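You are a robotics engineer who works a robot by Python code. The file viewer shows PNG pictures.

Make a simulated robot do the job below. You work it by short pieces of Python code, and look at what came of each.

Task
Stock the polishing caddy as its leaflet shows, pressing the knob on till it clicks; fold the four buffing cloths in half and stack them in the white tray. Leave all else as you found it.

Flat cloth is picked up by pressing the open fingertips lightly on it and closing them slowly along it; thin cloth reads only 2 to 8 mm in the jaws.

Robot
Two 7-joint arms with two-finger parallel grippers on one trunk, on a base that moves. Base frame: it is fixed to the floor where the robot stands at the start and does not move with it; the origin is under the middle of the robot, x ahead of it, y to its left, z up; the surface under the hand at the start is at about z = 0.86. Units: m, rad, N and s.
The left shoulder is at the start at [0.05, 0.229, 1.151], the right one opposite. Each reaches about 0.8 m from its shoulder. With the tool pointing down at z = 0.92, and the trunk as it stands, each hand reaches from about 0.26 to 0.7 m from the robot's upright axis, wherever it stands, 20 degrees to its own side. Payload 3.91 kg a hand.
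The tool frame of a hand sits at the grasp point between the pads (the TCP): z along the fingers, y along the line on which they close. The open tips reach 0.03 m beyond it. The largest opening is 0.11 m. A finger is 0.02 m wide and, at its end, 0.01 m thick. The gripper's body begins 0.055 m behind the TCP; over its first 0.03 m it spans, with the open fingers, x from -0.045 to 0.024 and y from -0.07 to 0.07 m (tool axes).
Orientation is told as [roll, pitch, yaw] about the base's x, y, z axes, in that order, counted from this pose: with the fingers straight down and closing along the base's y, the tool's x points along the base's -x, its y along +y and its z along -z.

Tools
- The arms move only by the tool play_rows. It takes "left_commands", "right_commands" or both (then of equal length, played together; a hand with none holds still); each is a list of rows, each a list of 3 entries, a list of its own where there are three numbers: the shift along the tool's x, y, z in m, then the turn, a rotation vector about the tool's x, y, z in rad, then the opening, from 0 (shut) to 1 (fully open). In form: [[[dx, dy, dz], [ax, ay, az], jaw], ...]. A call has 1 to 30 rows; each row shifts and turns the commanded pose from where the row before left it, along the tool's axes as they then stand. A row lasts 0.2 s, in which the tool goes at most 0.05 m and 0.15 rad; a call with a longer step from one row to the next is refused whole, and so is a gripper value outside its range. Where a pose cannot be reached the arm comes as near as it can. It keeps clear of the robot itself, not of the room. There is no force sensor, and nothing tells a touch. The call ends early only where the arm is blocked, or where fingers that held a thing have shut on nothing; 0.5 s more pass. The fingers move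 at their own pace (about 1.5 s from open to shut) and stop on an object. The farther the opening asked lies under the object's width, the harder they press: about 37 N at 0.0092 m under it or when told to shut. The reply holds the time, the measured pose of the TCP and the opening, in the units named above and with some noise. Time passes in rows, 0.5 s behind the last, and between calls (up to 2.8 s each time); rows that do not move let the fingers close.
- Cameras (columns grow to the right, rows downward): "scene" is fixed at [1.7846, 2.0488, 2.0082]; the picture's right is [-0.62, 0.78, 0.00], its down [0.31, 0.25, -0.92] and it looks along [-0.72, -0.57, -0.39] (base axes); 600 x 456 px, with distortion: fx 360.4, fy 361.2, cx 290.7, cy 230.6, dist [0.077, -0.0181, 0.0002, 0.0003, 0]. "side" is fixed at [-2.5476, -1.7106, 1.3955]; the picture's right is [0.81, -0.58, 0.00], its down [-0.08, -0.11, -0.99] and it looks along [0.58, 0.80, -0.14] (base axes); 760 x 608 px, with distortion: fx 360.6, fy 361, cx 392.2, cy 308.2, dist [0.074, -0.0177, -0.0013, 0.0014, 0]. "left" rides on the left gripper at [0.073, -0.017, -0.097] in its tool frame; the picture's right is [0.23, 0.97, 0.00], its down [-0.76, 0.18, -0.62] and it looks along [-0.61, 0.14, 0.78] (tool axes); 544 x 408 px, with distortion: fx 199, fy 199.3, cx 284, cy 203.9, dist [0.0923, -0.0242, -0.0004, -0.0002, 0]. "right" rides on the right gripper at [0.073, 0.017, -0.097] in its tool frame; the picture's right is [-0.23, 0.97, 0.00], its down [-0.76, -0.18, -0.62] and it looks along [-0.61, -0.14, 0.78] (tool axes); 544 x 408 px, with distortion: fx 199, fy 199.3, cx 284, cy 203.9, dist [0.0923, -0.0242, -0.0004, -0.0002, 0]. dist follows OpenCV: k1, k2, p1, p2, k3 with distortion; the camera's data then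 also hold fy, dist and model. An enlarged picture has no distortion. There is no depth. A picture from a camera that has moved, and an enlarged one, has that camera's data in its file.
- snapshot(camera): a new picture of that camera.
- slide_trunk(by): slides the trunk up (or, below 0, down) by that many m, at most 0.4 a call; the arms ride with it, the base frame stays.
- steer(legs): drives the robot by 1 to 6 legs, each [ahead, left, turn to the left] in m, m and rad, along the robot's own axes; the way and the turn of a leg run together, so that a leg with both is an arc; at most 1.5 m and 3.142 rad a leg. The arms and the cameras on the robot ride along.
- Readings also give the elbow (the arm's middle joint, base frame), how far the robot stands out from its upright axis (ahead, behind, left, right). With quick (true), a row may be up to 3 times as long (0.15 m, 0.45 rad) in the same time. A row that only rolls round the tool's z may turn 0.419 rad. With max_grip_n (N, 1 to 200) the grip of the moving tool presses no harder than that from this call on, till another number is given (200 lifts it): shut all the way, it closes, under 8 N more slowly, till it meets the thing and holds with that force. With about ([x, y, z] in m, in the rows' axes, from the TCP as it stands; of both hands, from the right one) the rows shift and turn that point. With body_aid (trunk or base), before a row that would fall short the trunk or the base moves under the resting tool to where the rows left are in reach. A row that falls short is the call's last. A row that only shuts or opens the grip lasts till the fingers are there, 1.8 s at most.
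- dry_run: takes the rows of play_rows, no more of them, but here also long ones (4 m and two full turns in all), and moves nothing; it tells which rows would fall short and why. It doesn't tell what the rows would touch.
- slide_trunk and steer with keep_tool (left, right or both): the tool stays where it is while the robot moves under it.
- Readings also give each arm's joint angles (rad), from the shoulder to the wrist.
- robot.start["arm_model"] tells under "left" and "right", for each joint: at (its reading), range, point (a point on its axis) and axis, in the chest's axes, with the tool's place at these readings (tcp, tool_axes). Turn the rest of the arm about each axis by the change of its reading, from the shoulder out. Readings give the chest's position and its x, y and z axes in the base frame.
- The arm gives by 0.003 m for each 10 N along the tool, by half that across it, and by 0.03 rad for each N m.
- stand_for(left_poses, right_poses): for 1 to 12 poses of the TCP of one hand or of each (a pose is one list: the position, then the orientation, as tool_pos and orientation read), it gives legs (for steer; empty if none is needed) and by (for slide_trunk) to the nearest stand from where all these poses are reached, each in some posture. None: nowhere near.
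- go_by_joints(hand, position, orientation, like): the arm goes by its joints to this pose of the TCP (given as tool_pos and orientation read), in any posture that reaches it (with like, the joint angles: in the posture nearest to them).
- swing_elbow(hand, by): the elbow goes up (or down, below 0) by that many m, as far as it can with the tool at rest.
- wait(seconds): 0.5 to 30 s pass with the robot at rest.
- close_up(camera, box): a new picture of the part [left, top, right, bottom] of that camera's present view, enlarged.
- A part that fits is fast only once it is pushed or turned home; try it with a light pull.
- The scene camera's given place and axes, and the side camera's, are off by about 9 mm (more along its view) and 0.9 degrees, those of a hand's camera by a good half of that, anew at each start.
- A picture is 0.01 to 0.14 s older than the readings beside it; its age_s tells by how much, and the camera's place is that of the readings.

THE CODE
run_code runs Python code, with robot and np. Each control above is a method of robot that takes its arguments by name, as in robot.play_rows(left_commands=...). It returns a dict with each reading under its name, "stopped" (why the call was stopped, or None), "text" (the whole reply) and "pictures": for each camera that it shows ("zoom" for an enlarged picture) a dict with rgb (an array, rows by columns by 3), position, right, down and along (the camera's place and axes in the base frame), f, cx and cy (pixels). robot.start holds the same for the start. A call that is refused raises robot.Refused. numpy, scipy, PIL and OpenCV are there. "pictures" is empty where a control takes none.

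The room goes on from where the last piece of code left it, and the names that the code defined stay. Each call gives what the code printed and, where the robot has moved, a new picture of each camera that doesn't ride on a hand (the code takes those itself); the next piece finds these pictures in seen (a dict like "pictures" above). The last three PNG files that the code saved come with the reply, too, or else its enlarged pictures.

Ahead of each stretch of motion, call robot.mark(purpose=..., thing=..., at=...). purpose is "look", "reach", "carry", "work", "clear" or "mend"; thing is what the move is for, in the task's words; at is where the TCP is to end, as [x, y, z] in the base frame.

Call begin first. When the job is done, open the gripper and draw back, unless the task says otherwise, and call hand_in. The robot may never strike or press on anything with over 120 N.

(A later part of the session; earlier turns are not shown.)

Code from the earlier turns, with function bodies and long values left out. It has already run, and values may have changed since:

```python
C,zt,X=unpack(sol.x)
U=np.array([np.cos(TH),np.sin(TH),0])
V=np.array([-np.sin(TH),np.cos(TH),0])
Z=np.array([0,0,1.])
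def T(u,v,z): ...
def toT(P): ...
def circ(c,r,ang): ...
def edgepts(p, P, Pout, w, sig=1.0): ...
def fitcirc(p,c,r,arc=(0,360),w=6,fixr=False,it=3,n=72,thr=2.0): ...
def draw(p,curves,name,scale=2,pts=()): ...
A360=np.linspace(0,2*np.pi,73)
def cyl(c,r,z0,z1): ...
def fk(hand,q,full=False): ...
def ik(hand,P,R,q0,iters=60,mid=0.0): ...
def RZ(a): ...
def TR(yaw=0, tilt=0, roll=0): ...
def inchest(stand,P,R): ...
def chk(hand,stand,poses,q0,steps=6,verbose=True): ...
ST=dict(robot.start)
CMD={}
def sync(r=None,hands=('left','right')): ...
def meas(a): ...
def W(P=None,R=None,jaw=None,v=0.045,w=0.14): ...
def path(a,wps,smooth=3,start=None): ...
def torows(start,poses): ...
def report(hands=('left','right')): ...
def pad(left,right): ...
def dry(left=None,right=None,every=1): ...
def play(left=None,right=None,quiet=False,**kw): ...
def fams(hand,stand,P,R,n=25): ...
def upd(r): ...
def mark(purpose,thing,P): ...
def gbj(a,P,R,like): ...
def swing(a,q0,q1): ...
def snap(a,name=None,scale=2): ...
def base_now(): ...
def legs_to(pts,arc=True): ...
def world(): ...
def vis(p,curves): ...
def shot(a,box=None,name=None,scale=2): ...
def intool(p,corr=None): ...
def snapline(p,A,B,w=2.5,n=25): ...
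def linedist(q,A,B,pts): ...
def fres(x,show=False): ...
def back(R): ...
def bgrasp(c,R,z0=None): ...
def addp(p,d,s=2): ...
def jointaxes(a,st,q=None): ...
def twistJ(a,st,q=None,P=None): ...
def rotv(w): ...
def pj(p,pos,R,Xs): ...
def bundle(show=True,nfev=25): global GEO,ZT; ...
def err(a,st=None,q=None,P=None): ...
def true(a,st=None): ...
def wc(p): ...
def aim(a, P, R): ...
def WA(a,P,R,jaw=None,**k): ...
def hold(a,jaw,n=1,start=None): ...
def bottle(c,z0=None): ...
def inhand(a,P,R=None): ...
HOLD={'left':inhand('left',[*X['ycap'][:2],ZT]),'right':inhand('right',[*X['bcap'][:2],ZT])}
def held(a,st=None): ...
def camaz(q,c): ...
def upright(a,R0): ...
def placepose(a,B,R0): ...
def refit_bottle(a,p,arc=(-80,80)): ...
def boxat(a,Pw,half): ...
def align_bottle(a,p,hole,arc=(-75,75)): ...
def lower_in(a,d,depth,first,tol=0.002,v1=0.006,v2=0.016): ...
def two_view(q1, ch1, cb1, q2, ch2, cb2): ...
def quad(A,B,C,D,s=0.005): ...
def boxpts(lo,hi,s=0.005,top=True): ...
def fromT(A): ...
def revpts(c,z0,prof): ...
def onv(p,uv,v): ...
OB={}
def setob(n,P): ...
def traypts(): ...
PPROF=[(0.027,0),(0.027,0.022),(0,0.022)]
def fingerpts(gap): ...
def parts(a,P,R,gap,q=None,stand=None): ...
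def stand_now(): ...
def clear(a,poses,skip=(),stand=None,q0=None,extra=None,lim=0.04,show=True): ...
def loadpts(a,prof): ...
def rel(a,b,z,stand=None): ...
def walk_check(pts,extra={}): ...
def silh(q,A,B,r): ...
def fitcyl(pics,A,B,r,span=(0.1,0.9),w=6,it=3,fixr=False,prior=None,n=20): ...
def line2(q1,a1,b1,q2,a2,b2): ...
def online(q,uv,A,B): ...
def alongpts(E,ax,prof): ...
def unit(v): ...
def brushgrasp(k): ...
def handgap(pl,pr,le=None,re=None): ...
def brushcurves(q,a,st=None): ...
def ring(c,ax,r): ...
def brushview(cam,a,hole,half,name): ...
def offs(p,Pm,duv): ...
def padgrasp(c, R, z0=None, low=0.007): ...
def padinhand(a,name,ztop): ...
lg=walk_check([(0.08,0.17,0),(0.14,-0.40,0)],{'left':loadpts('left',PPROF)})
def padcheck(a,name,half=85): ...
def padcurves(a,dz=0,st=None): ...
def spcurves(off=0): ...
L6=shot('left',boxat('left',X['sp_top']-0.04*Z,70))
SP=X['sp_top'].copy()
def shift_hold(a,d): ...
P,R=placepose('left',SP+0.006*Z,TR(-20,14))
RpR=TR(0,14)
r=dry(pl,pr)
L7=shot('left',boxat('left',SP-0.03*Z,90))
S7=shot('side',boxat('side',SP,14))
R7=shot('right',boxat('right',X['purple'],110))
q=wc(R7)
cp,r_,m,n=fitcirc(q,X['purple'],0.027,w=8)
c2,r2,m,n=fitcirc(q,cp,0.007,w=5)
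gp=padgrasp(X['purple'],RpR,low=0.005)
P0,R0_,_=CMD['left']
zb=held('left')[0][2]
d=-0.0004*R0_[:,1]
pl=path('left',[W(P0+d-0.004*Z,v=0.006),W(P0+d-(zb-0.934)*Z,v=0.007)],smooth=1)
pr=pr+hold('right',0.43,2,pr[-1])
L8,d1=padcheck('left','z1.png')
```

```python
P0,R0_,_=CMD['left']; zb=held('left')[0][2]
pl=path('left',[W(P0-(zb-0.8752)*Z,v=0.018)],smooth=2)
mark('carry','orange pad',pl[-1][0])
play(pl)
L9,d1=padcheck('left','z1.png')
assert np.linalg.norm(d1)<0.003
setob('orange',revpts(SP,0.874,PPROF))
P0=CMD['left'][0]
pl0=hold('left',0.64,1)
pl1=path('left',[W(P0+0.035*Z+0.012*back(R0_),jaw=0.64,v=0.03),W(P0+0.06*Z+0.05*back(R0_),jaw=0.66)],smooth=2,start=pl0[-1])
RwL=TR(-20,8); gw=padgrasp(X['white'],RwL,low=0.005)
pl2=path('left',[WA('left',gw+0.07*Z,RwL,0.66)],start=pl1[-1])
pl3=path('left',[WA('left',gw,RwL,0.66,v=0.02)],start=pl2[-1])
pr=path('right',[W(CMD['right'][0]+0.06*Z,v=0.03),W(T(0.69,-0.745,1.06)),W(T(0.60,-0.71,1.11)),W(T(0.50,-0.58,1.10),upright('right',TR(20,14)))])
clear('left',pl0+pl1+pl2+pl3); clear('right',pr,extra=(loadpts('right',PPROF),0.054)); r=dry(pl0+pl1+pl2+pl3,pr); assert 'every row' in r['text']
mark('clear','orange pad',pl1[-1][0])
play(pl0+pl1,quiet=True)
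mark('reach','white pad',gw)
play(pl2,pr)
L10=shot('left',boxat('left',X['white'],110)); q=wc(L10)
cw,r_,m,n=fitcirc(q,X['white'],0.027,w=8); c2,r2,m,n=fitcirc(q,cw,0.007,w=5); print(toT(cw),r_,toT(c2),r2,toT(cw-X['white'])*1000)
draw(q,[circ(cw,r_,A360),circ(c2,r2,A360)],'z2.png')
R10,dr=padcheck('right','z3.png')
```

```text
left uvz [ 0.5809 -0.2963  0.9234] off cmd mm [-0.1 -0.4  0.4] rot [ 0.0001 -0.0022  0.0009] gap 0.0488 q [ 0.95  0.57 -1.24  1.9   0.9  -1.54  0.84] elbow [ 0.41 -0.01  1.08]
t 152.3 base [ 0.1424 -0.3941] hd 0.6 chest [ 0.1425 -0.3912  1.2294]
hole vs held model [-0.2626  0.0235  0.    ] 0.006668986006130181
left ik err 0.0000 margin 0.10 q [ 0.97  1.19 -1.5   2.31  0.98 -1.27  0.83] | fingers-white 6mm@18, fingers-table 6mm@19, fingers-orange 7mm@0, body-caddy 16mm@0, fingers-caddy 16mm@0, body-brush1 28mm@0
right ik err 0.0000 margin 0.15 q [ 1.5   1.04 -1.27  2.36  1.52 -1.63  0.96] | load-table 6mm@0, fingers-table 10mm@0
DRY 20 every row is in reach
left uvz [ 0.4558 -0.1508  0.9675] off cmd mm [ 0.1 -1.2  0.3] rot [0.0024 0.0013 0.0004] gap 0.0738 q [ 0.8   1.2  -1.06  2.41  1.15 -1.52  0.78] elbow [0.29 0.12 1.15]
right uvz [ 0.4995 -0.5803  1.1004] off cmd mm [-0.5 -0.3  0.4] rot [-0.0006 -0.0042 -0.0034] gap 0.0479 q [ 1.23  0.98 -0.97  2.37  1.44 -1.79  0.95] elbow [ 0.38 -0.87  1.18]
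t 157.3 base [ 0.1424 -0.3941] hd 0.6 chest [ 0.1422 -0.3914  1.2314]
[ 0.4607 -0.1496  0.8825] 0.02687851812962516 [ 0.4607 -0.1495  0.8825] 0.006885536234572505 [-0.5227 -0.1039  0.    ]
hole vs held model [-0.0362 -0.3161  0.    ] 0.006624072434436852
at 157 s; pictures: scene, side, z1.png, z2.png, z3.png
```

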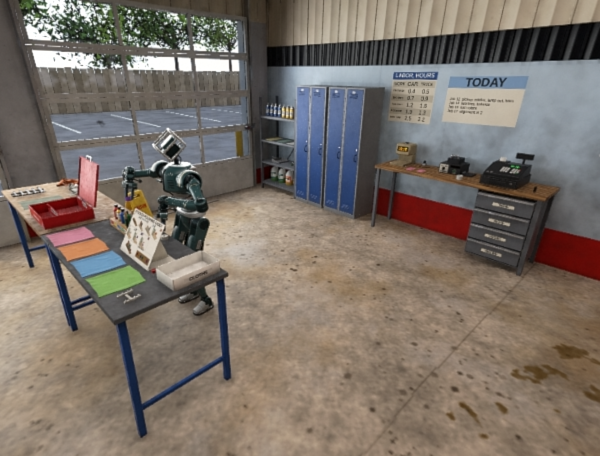

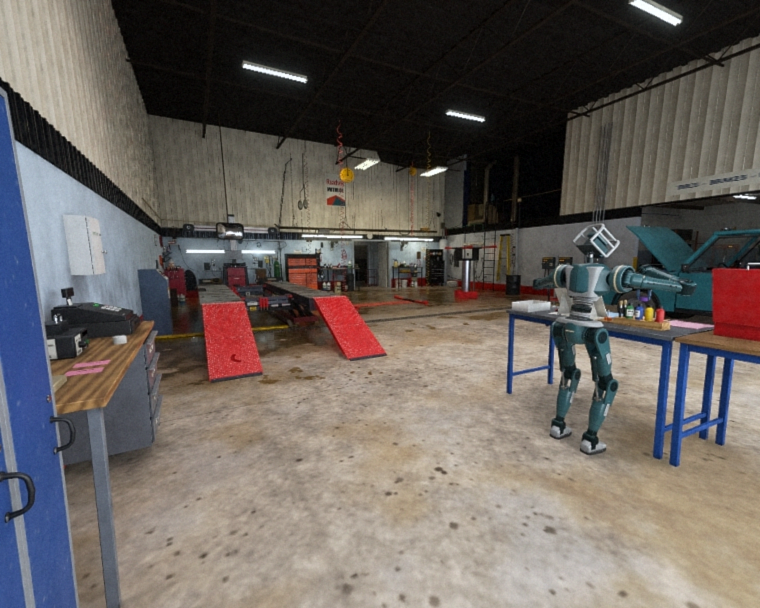

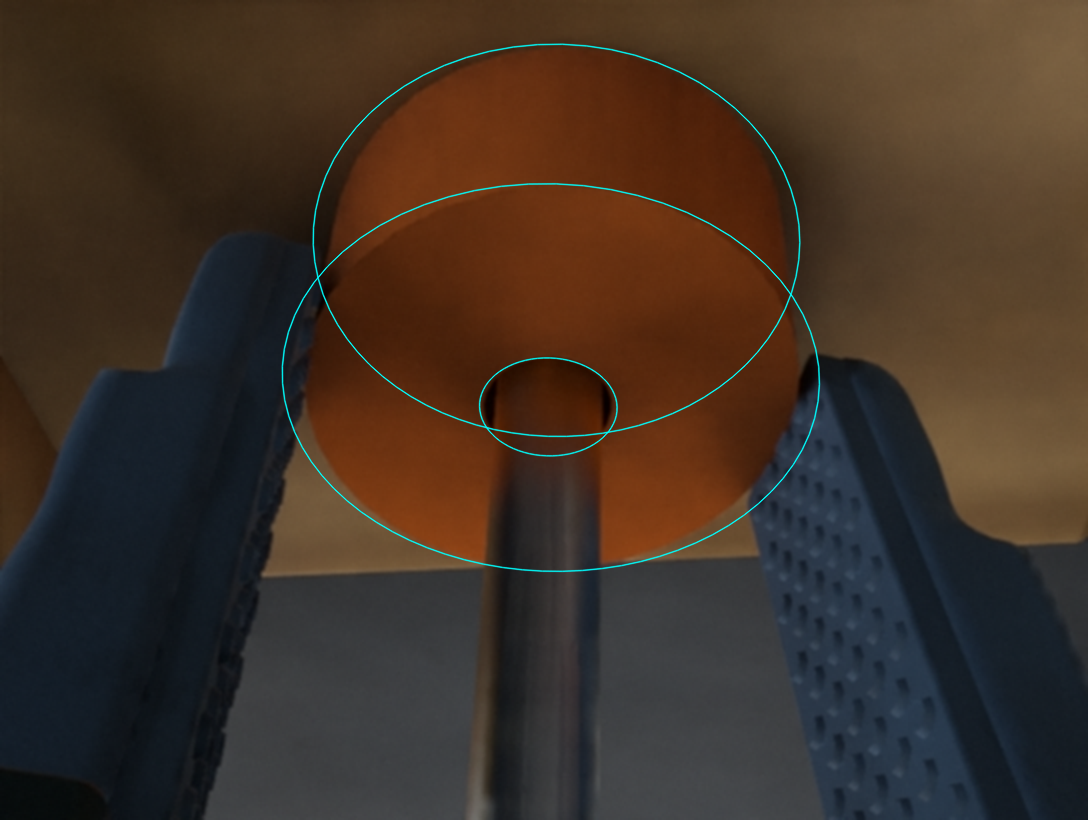

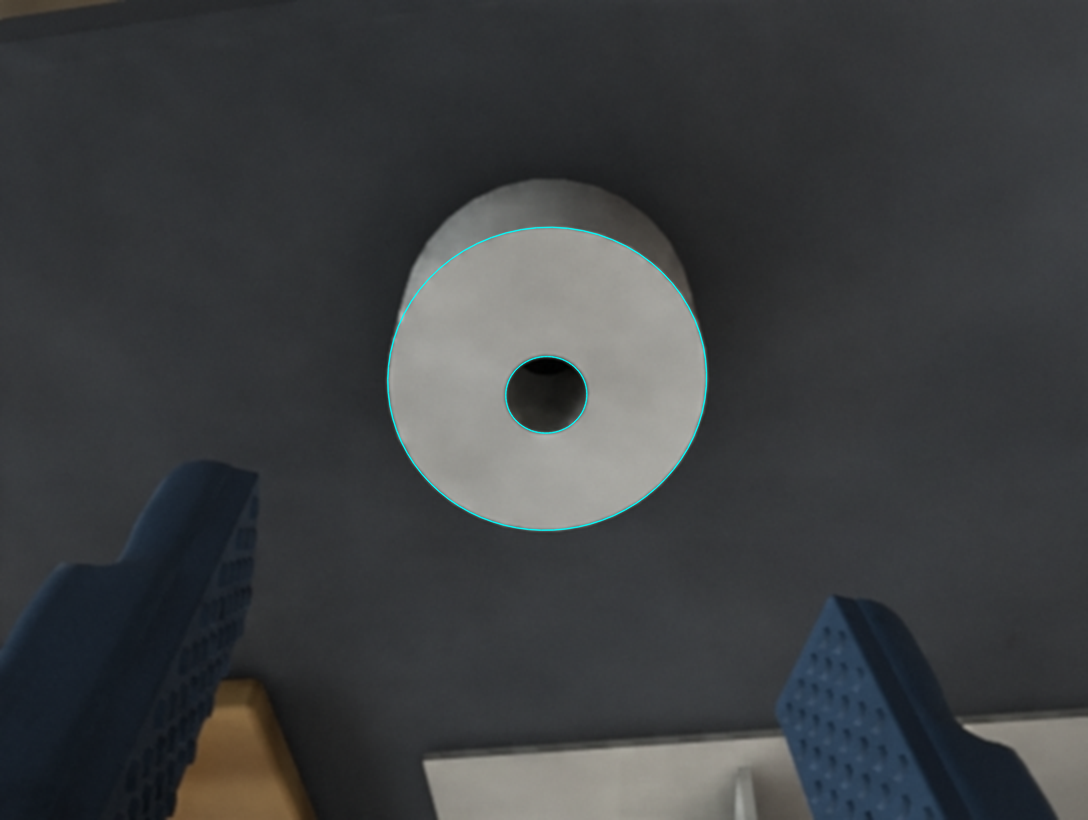

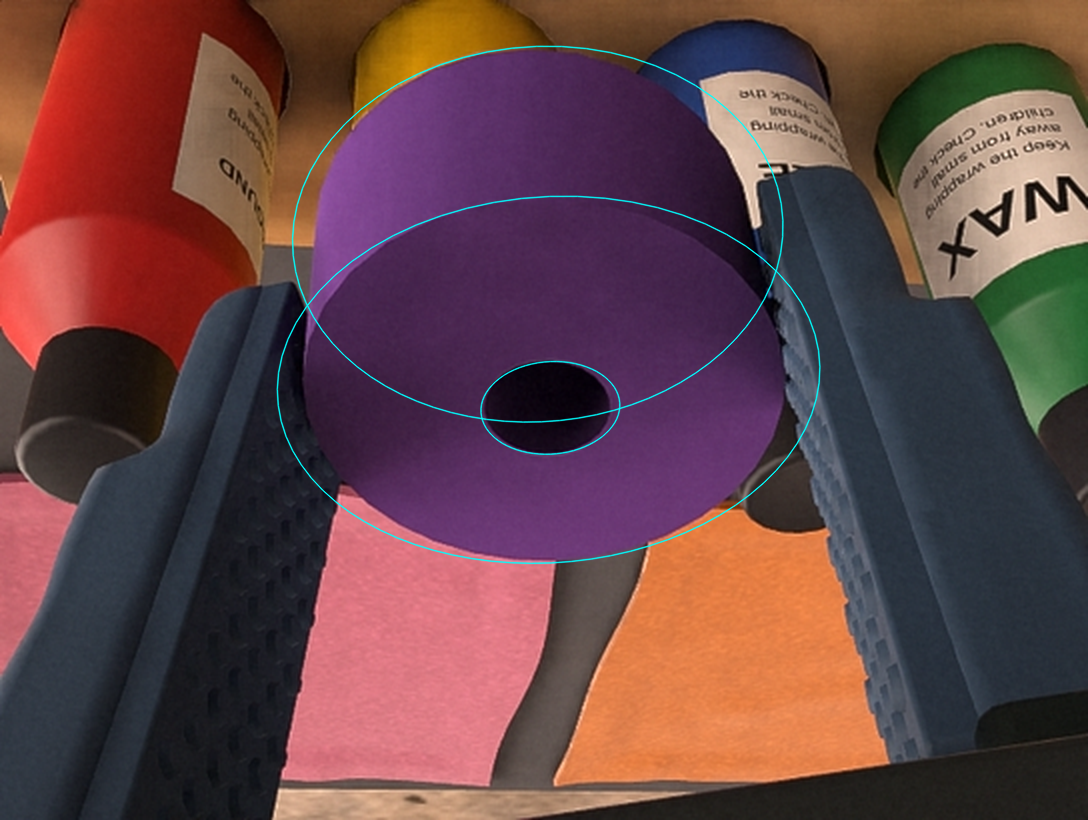

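```python
shift_hold('right',dr)
X['white'][:2]=cw[:2]; gw=padgrasp(X['white'],RwL,low=0.005)
pl=path('left',[WA('left',gw+0.015*Z,RwL,0.62,v=0.025),WA('left',gw,RwL,0.62,v=0.012)],smooth=2)
mark('reach','white pad',gw)
play(pl+hold('left',0.435,1,pl[-1]))
L11=padinhand('left','z1.png',X['white'][2]); del OB['white']
assert 0.046<ST['left_finger_gap']<0.054
P,R=placepose('left',SP+0.006*Z,TR(-20,8))
pl=path('left',[W(CMD['left'][0]+0.04*Z+0.005*U,v=0.03),W(T(0.52,-0.22,1.0)),WA('left',P+0.012*Z+0.015*back(R)+0.01*V,R,v=0.035),WA('left',P,R,v=0.015)])
clear('left',pl+path('left',[W(pl[-1][0]-0.068*Z),W(jaw=0.64)],start=pl[-1]),extra=(loadpts('left',PPROF),0.054)); r=dry(pl); assert 'every row' in r['text']
mark('carry','white pad',P-0.07*Z)
play(pl)
def spcurves(off=0):
    c=SP.copy()+off; zt=c[2]; c[2]=0
    return [circ(c+z*Z,r,A360) for z,r in ((zt,0.002),(zt-0.012,0.0055),(zt-0.086,0.0055))]
L12=shot('left',boxat('left',SP-0.02*Z,90)); draw(wc(L12),spcurves()+padcurves('left')+[circ([*SP[:2],0.896],r,A360) for r in (0.007,0.027)],'z2.png')
S7=shot('side',boxat('side',SP,14)); draw(wc(S7),spcurves()+padcurves('left'),'z3.png')
```

```text
left uvz [ 0.4565 -0.1509  0.8979] off cmd mm [ 0.7 -1.1  0.3] rot [0.0018 0.0023 0.0002] gap 0.049 q [ 0.66  1.16 -1.16  2.31  0.94 -1.37  0.76] elbow [0.28 0.12 1.12]
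t 159.4 base [ 0.1424 -0.3941] hd 0.6 chest [ 0.1422 -0.3914  1.2314]
pad hole [ 0.4596 -0.1503  0.8825] 0.006664312716841511 72 vs guess [-1.7977  0.329   0.    ]
(array([ 0.0034, -0.0003,  0.0353]), array([-0.1365,  0.0008, -0.9906]))
left ik err 0.0000 margin 0.18 q [ 1.27  0.57 -1.55  1.81  1.19 -1.41  0.91] | load-caddy 0mm@15, load-orange 4mm@15, load-table 7mm@0, fingers-orange 12mm@15, fingers-table 12mm@0, fingers-caddy 19mm@12, body-brush1 22mm@12, body-caddy 26mm@15, body-leaflet 32mm@6
DRY 11 every row is in reach
left uvz [ 0.5871 -0.2976  1.0037] off cmd mm [ 1.  -0.8 -0.1] rot [ 0.0029 -0.0009 -0.0016] gap 0.0484 q [ 1.11  0.51 -1.13  1.86  1.13 -1.77  0.83] elbow [ 0.44 -0.02  1.11]
t 161.9 base [ 0.1424 -0.3941] hd 0.6 chest [ 0.1427 -0.3913  1.2305]
at 162 s; pictures: scene, side, z1.png, z2.png, z3.png
```

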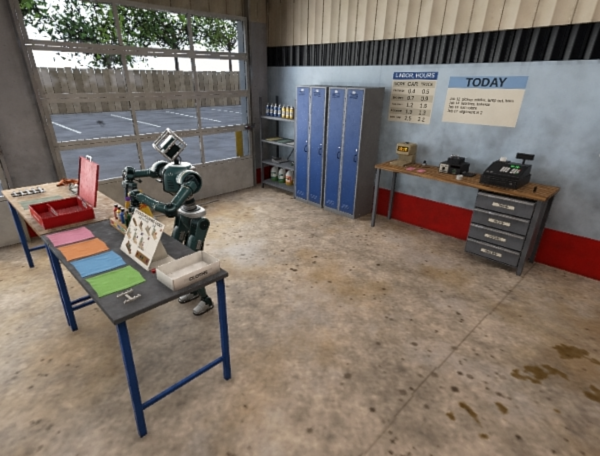

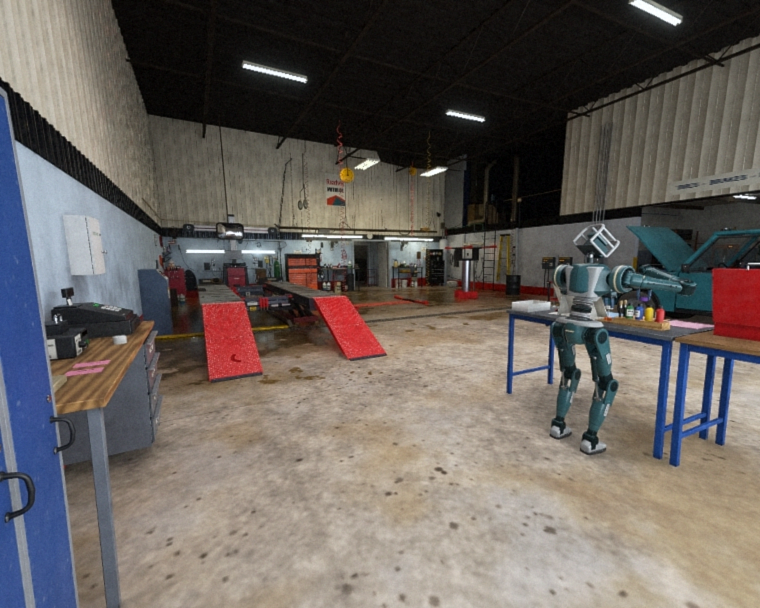

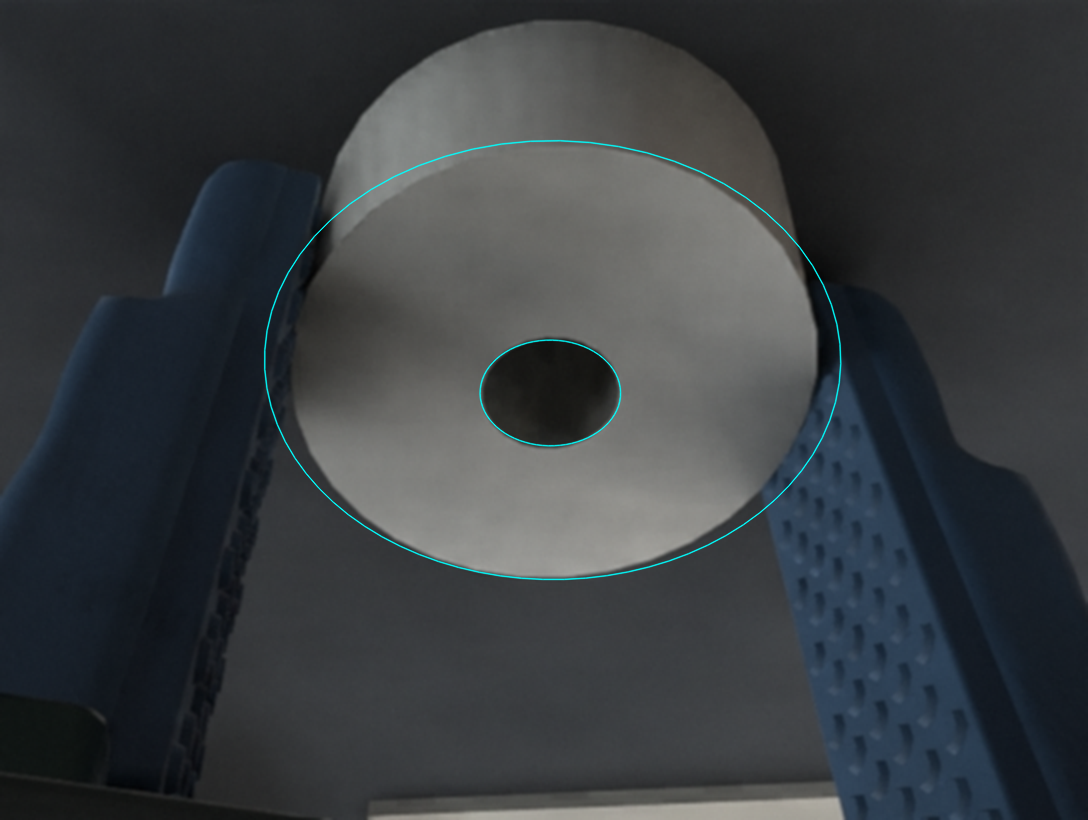

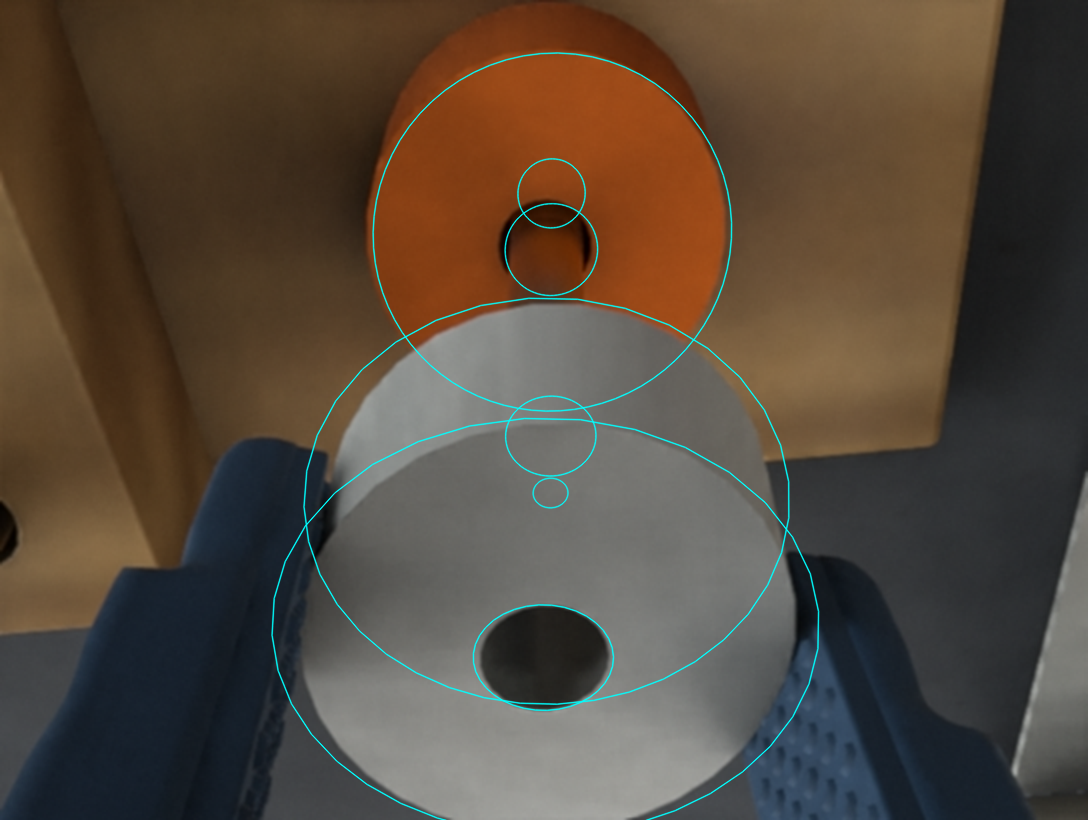

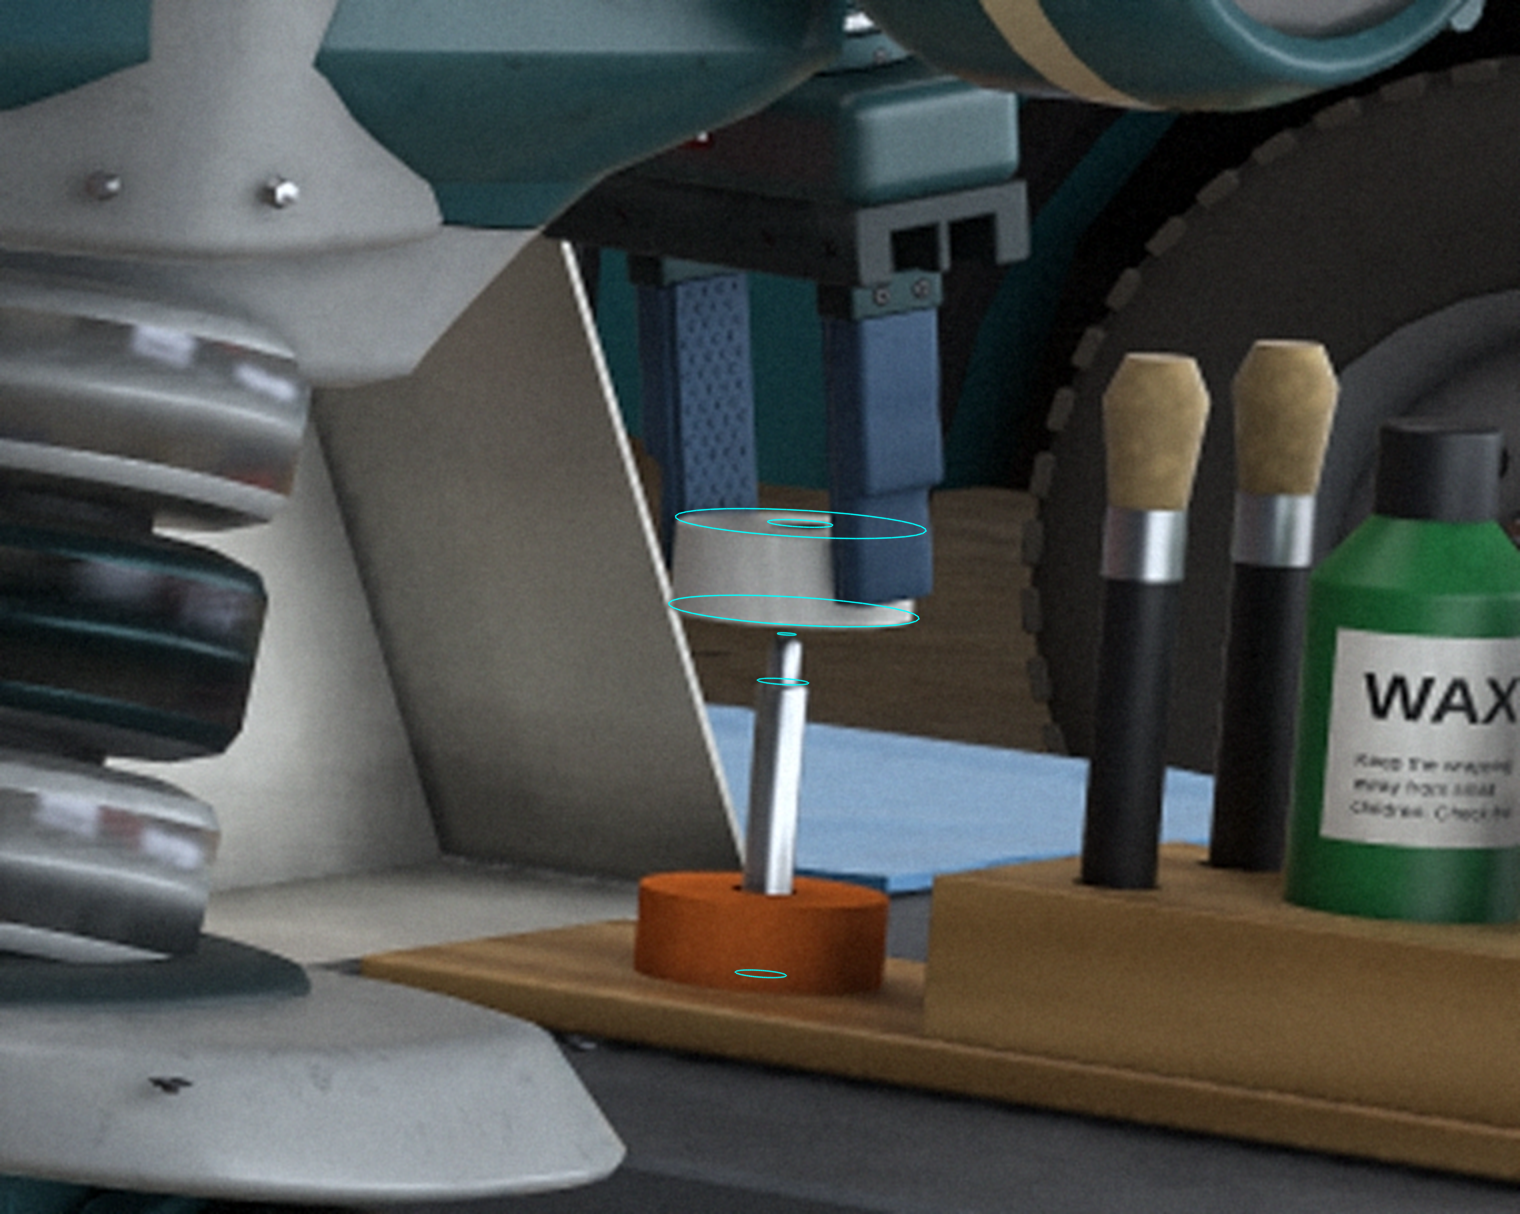

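```python
P0,R0_,_=CMD['left']; b=held('left')[0]; d=(SP+T(-0.0004,-0.0005,0)-b+0.3*(meas('left')[0]-P0))*[1,1,0]; print(toT(d)*1000)
pl=path('left',[W(P0+d-0.004*Z,v=0.005),W(P0+d-0.026*Z,v=0.007),W(P0+d-(b[2]-0.897)*Z,v=0.016)],smooth=1.5)
mark('carry','white pad',pl[-1][0])
play(pl)
L13,d1=padcheck('left','z1.png')
assert np.linalg.norm(d1)<0.003
setob('white',revpts(SP,0.896,PPROF))
P0=CMD['left'][0]
pl0=hold('left',0.64,1)
pl1=path('left',[W(P0+0.035*Z+0.012*back(R0_),jaw=0.64,v=0.03),W(P0+0.06*Z+0.05*back(R0_),jaw=0.64)],smooth=2,start=pl0[-1])
pl2=path('left',[W(rel(0.36,0.3,1.08),TR(-40,15),0.45)],start=pl1[-1])
P,R=placepose('right',SP+0.006*Z,TR(10,14))
pr=path('right',[W(T(0.495,-0.42,1.07),R),W(T(0.52,-0.32,1.035)),WA('right',P+0.012*Z+0.015*back(R),R,v=0.035),WA('right',P,R,v=0.015)])
clear('left',pl0+pl1+pl2); clear('right',pr+path('right',[W(pr[-1][0]-0.047*Z),W(jaw=0.64)],start=pr[-1]),extra=(loadpts('right',PPROF),0.054)); handgap(pl2,pr,None,loadpts('right',PPROF))
r=dry(pl0+pl1+pl2,hold('right',0.43,len(pl1)+1)+pr)
```

```text
[-0.9451 -0.0272 -0.    ]
left uvz [ 0.5857 -0.2977  0.9343] off cmd mm [ 0.6 -0.8 -0.1] rot [0.0014 0.0008 0.0001] gap 0.0484 q [ 0.99  0.52 -1.21  1.81  1.   -1.64  0.8 ] elbow [ 0.43 -0.02  1.08]
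t 163.9 base [ 0.1424 -0.3941] hd 0.6 chest [ 0.1427 -0.3912  1.2305]
hole vs held model [-0.2817  0.2105  0.    ] 0.006318950350047954
left ik err 0.0000 margin 0.22 q [ 1.39  1.46 -1.26  2.27  1.62 -1.43  0.11] | fingers-white 7mm@0, fingers-orange 11mm@0, fingers-caddy 21mm@0, body-brush1 25mm@0, body-caddy 25mm@0
right ik err 0.0000 margin 0.15 q [ 1.45  0.01 -1.73  1.5   1.23 -1.35  1.39] | load-caddy 0mm@17, load-white 2mm@16, fingers-white 11mm@16, body-brush1 13mm@15, load-brush1 18mm@5, fingers-brush1 20mm@6, fingers-caddy 21mm@14, load-orange 24mm@16, body-brush2 25mm@14, fingers-orange 29mm@16
hands apart (np.float64(0.1188579157570298), 9, 'fingers', 'body')
DRY 19 every row is in reach
at 164 s; pictures: scene, side, z1.png
```

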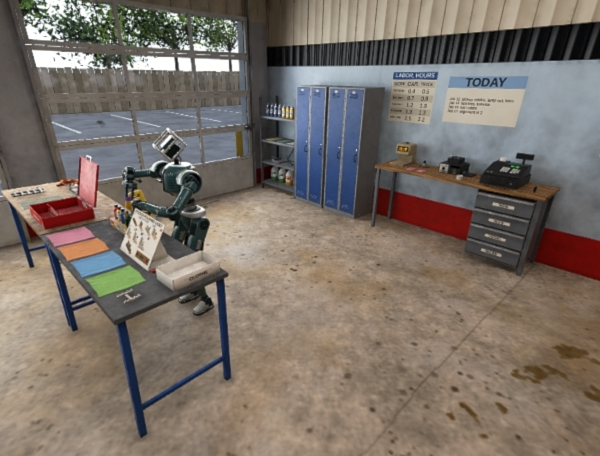

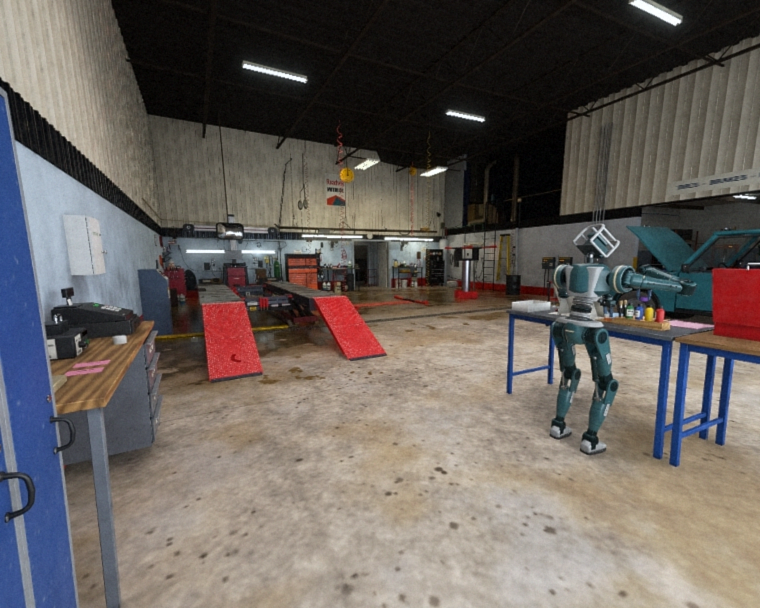

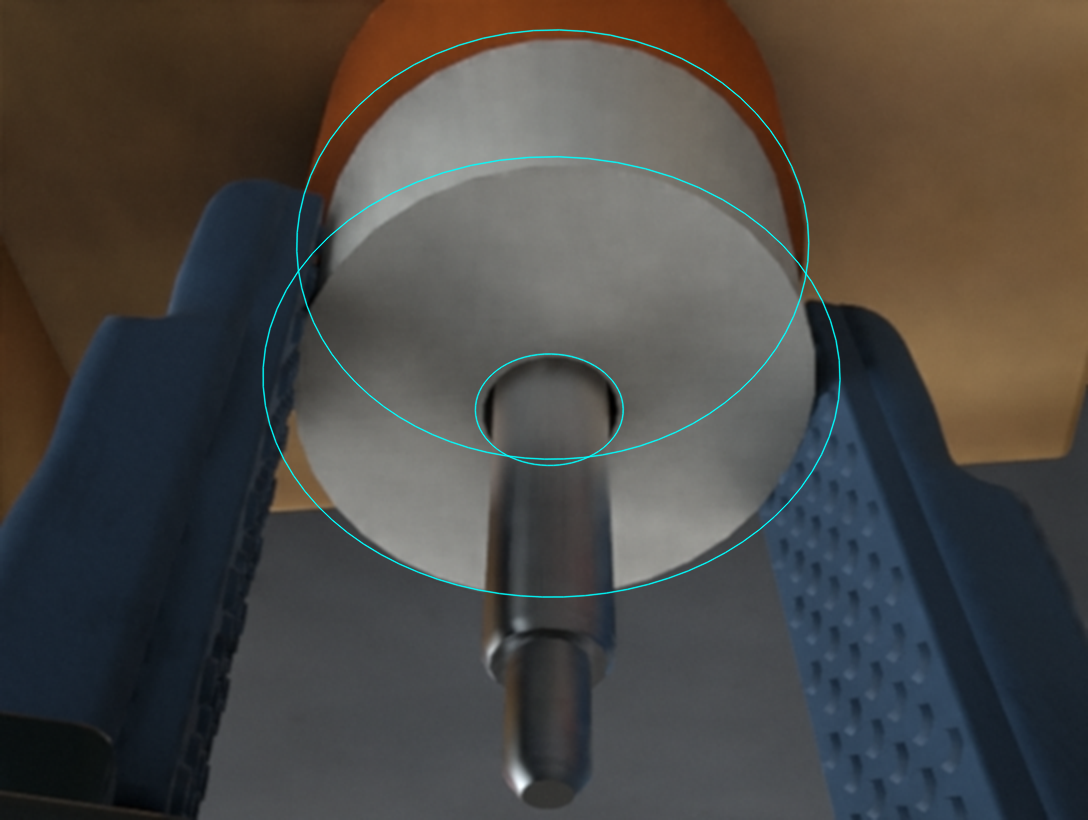

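```python
for yaw in (-15,0,25,40):
    P,R=placepose('right',SP+0.006*Z,TR(yaw,14))
    pr=path('right',[W(T(0.485,-0.42,1.085),R),W(T(0.51,-0.31,1.04)),WA('right',P+0.012*Z+0.015*back(R),R,v=0.035),WA('right',P,R,v=0.015)])
    print(yaw,end=' '); clear('right',pr+path('right',[W(pr[-1][0]-0.047*Z),W(jaw=0.64)],start=pr[-1]),extra=(loadpts('right',PPROF),0.054),skip=['white','orange','caddy'])
```

```text
-15 right ik err 0.0000 margin 0.15 q [ 1.5  -0.07 -1.78  1.42  1.29 -1.41  1.82] | body-brush1 23mm@15, load-brush1 29mm@6
0 right ik err 0.0000 margin 0.15 q [ 1.48 -0.02 -1.76  1.47  1.25 -1.37  1.57] | body-brush1 19mm@15, load-brush1 28mm@5, body-brush2 33mm@14, fingers-brush1 35mm@6
25 right ik err 0.0000 margin 0.15 q [ 1.43  0.06 -1.7   1.53  1.22 -1.31  1.11] | body-brush1 12mm@16, body-brush2 21mm@16, fingers-brush1 27mm@6, load-brush1 29mm@5
40 right ik err 0.0000 margin 0.15 q [ 1.4   0.09 -1.67  1.54  1.23 -1.28  0.81] | body-brush2 14mm@15, body-brush1 19mm@17, fingers-brush1 26mm@5, load-brush1 30mm@5, fingers-brush2 37mm@15, wrist-brush1 38mm@17
at 164 s; pictures: none, as the robot has not moved
```

```python
P,R=placepose('right',SP+T(-0.0004,-0.0003,0.006),TR(-10,14))
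pr=path('right',[W(T(0.485,-0.42,1.085),R),W(T(0.51,-0.31,1.04)),WA('right',P+0.012*Z+0.015*back(R),R,v=0.035),WA('right',P,R,v=0.015)])
handgap(pl2,pr,None,loadpts('right',PPROF)); r=dry(pl0+pl1+pl2,hold('right',0.43,len(pl1)+1)+pr); assert 'every row' in r['text']
mark('clear','white pad',pl2[-1][0])
play(pl0+pl1,quiet=True)
mark('carry','purple pad',P-0.047*Z)
play(pl2,pr)
R12=shot('right',boxat('right',SP-0.01*Z,90)); draw(wc(R12),spcurves()+padcurves('right')+[circ([*SP[:2],0.918],r,A360) for r in (0.007,0.027)],'z1.png')
L14=shot('left',boxat('left',SP,45)); draw(wc(L14),spcurves()+padcurves('right'),'z2.png')
S7=shot('side',boxat('side',SP,14)); draw(wc(S7),spcurves()+padcurves('right'),'z3.png')
print(toT(held('right')[0]-SP)*1000)
```

```text
hands apart (np.float64(0.10193182165184457), 8, 'body', 'body')
DRY 19 every row is in reach
left uvz [ 0.5007 -0.089   1.0807] off cmd mm [ 0.9 -1.2  0.7] rot [ 0.001   0.0042 -0.0005] gap 0.0494 q [ 1.01  1.42 -0.83  2.27  1.6  -1.5   0.11] elbow [0.25 0.14 1.21]
right uvz [ 0.5812 -0.2961  1.0024] off cmd mm [-0.9  0.4  0.2] rot [-0.0011 -0.0044  0.0015] gap 0.0479 q [ 1.48 -0.03 -1.6   1.48  1.24 -1.56  1.7 ] elbow [ 0.5  -0.59  1.2 ]
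t 168.8 base [ 0.1424 -0.3941] hd 0.6 chest [ 0.1423 -0.3913  1.229 ]
[-0.6842 -0.4275  6.2242]
at 169 s; pictures: scene, side, z1.png, z2.png, z3.png
```

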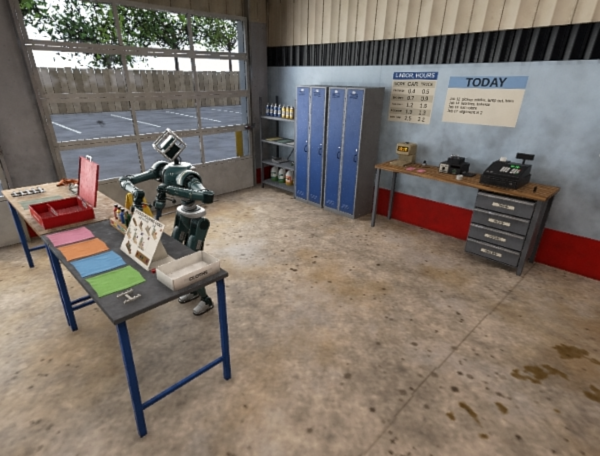

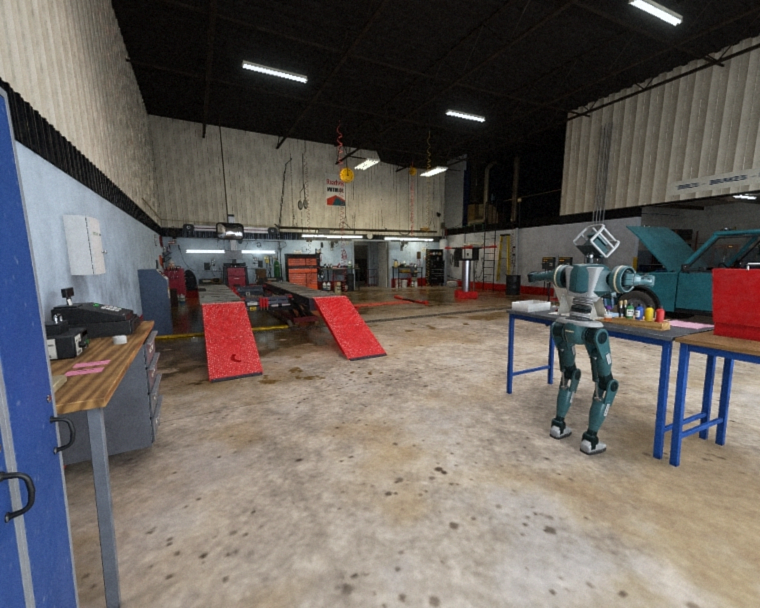

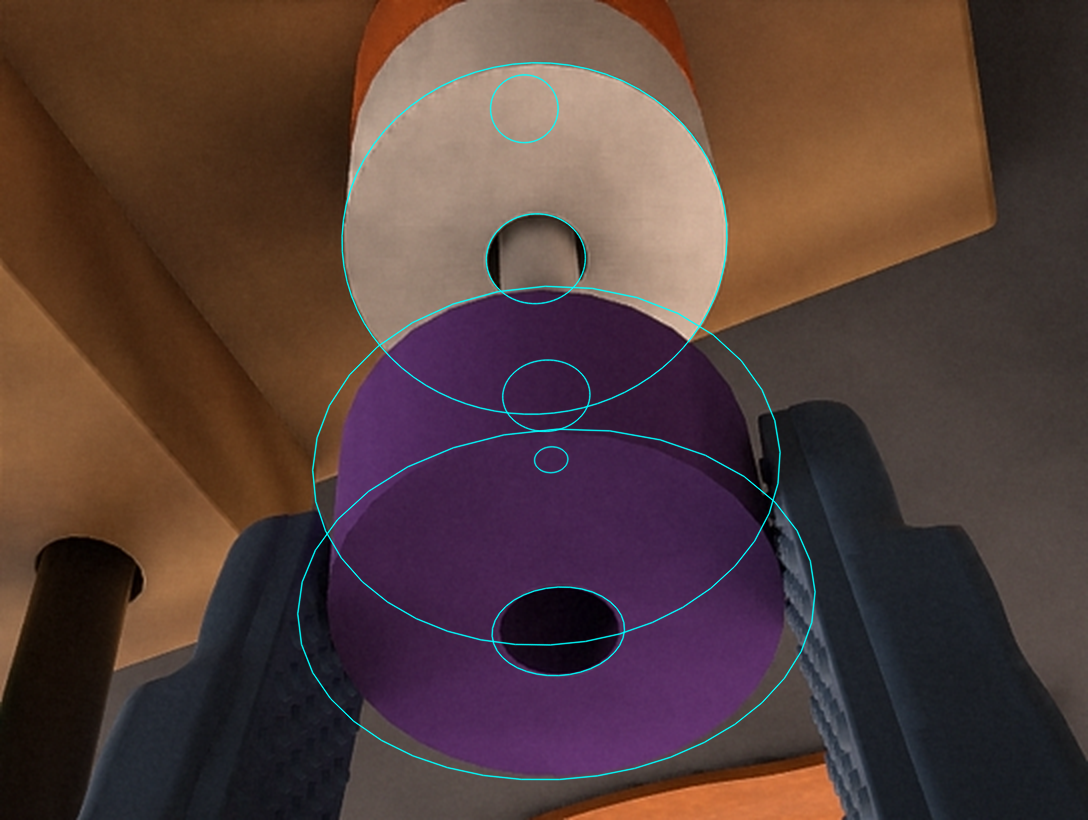

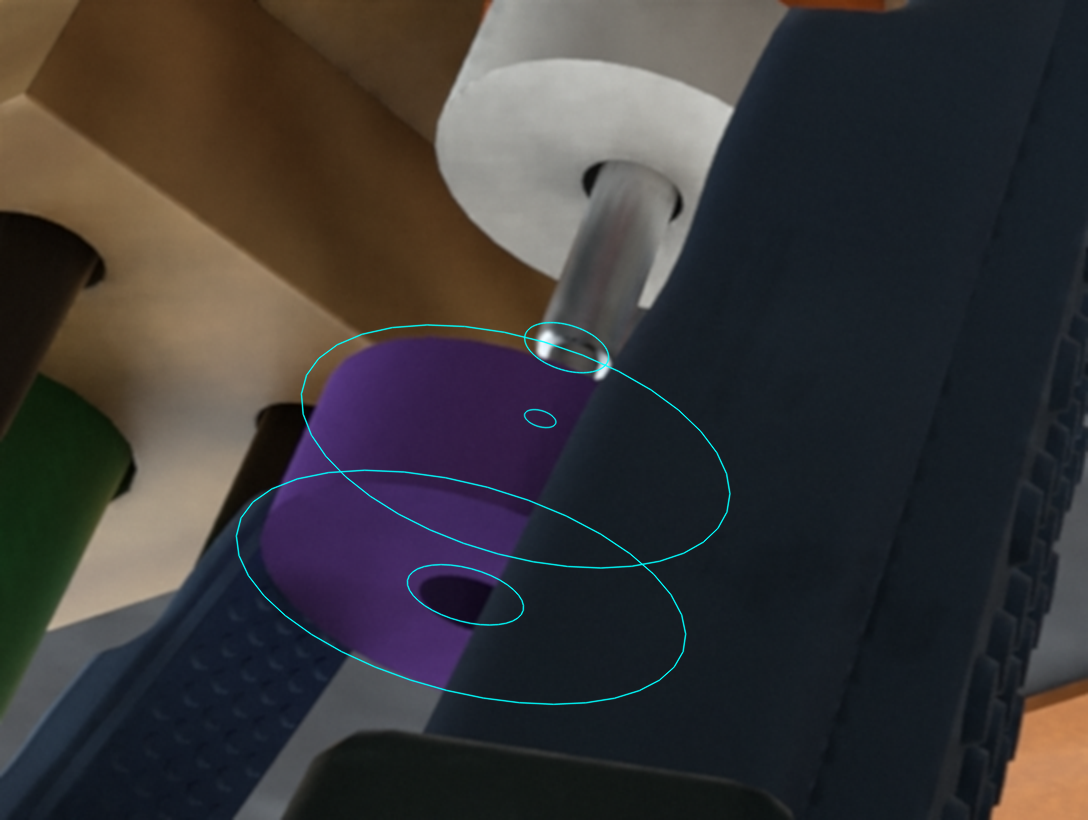

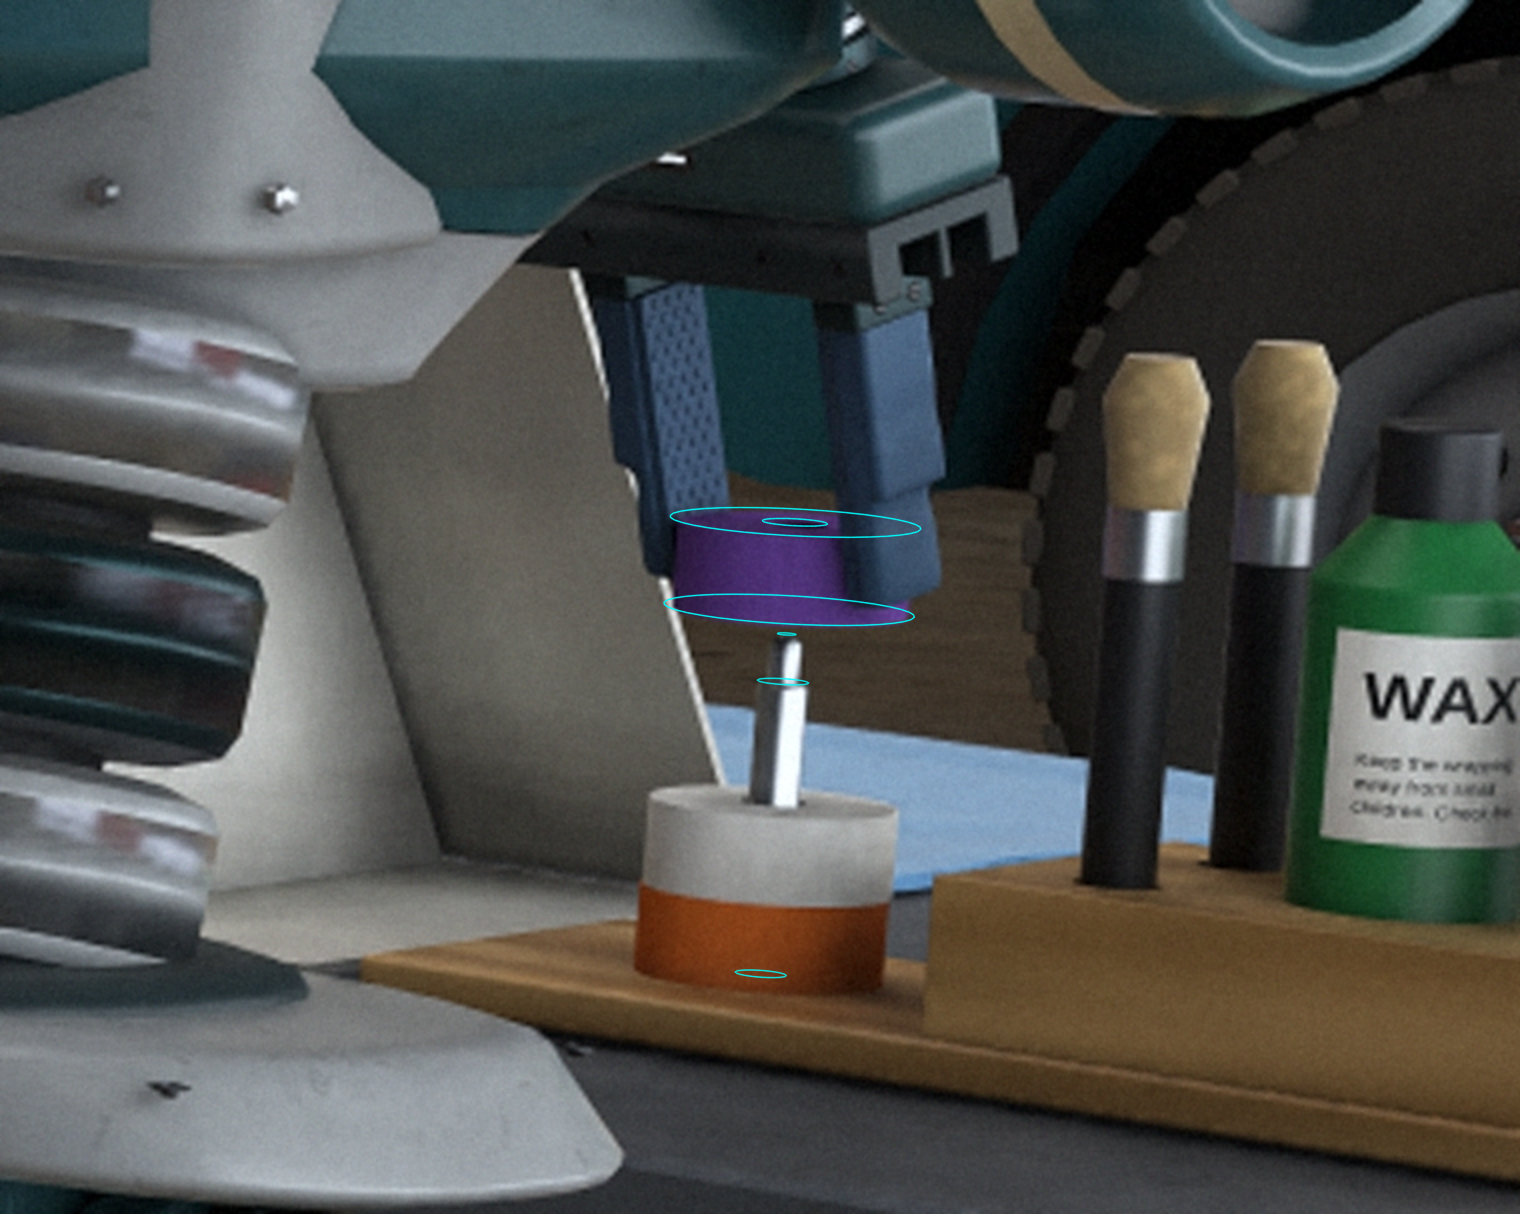

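```python
P0,R0_,_=CMD['right']; b=held('right')[0]; d=(SP+T(0,0.0003,0)-b+0.4*(meas('right')[0]-P0))*[1,1,0]; print(toT(d)*1000)
pr=path('right',[W(P0+d-0.004*Z,v=0.005),W(P0+d-0.026*Z,v=0.007),W(P0+d-(b[2]-0.919)*Z,v=0.012)],smooth=1.5)
mark('carry','purple pad',pr[-1][0])
play(right=pr)
R13,d1=padcheck('right','z1.png')
setob('purple',revpts(SP,0.918,PPROF))
S7=shot('side',boxat('side',SP,14)); draw(wc(S7),spcurves()+padcurves('right'),'z3.png')
R14=shot('right',boxat('right',SP-0.006*Z,40)); q=wc(R14)
draw(q,[circ([*SP[:2],z],r,A360) for z,r in ((0.9605,0.002),(0.958,0.0035),(0.9485,0.0035),(0.9475,0.0055))],'z2.png')
```

```text
[ 0.3381  0.8897 -0.    ]
right uvz [ 0.5822 -0.2956  0.9543] off cmd mm [-0.3 -0.1 -0.1] rot [0.003  0.0019 0.0002] gap 0.0479 q [ 1.41 -0.04 -1.67  1.44  1.18 -1.48  1.71] elbow [ 0.5  -0.58  1.18]
t 170.8 base [ 0.1424 -0.3941] hd 0.6 chest [ 0.1424 -0.3913  1.2291]
hole vs held model [-1.2842  0.7016  0.    ] 0.005645824969653568
at 171 s; pictures: scene, side, z1.png, z3.png, z2.png
```

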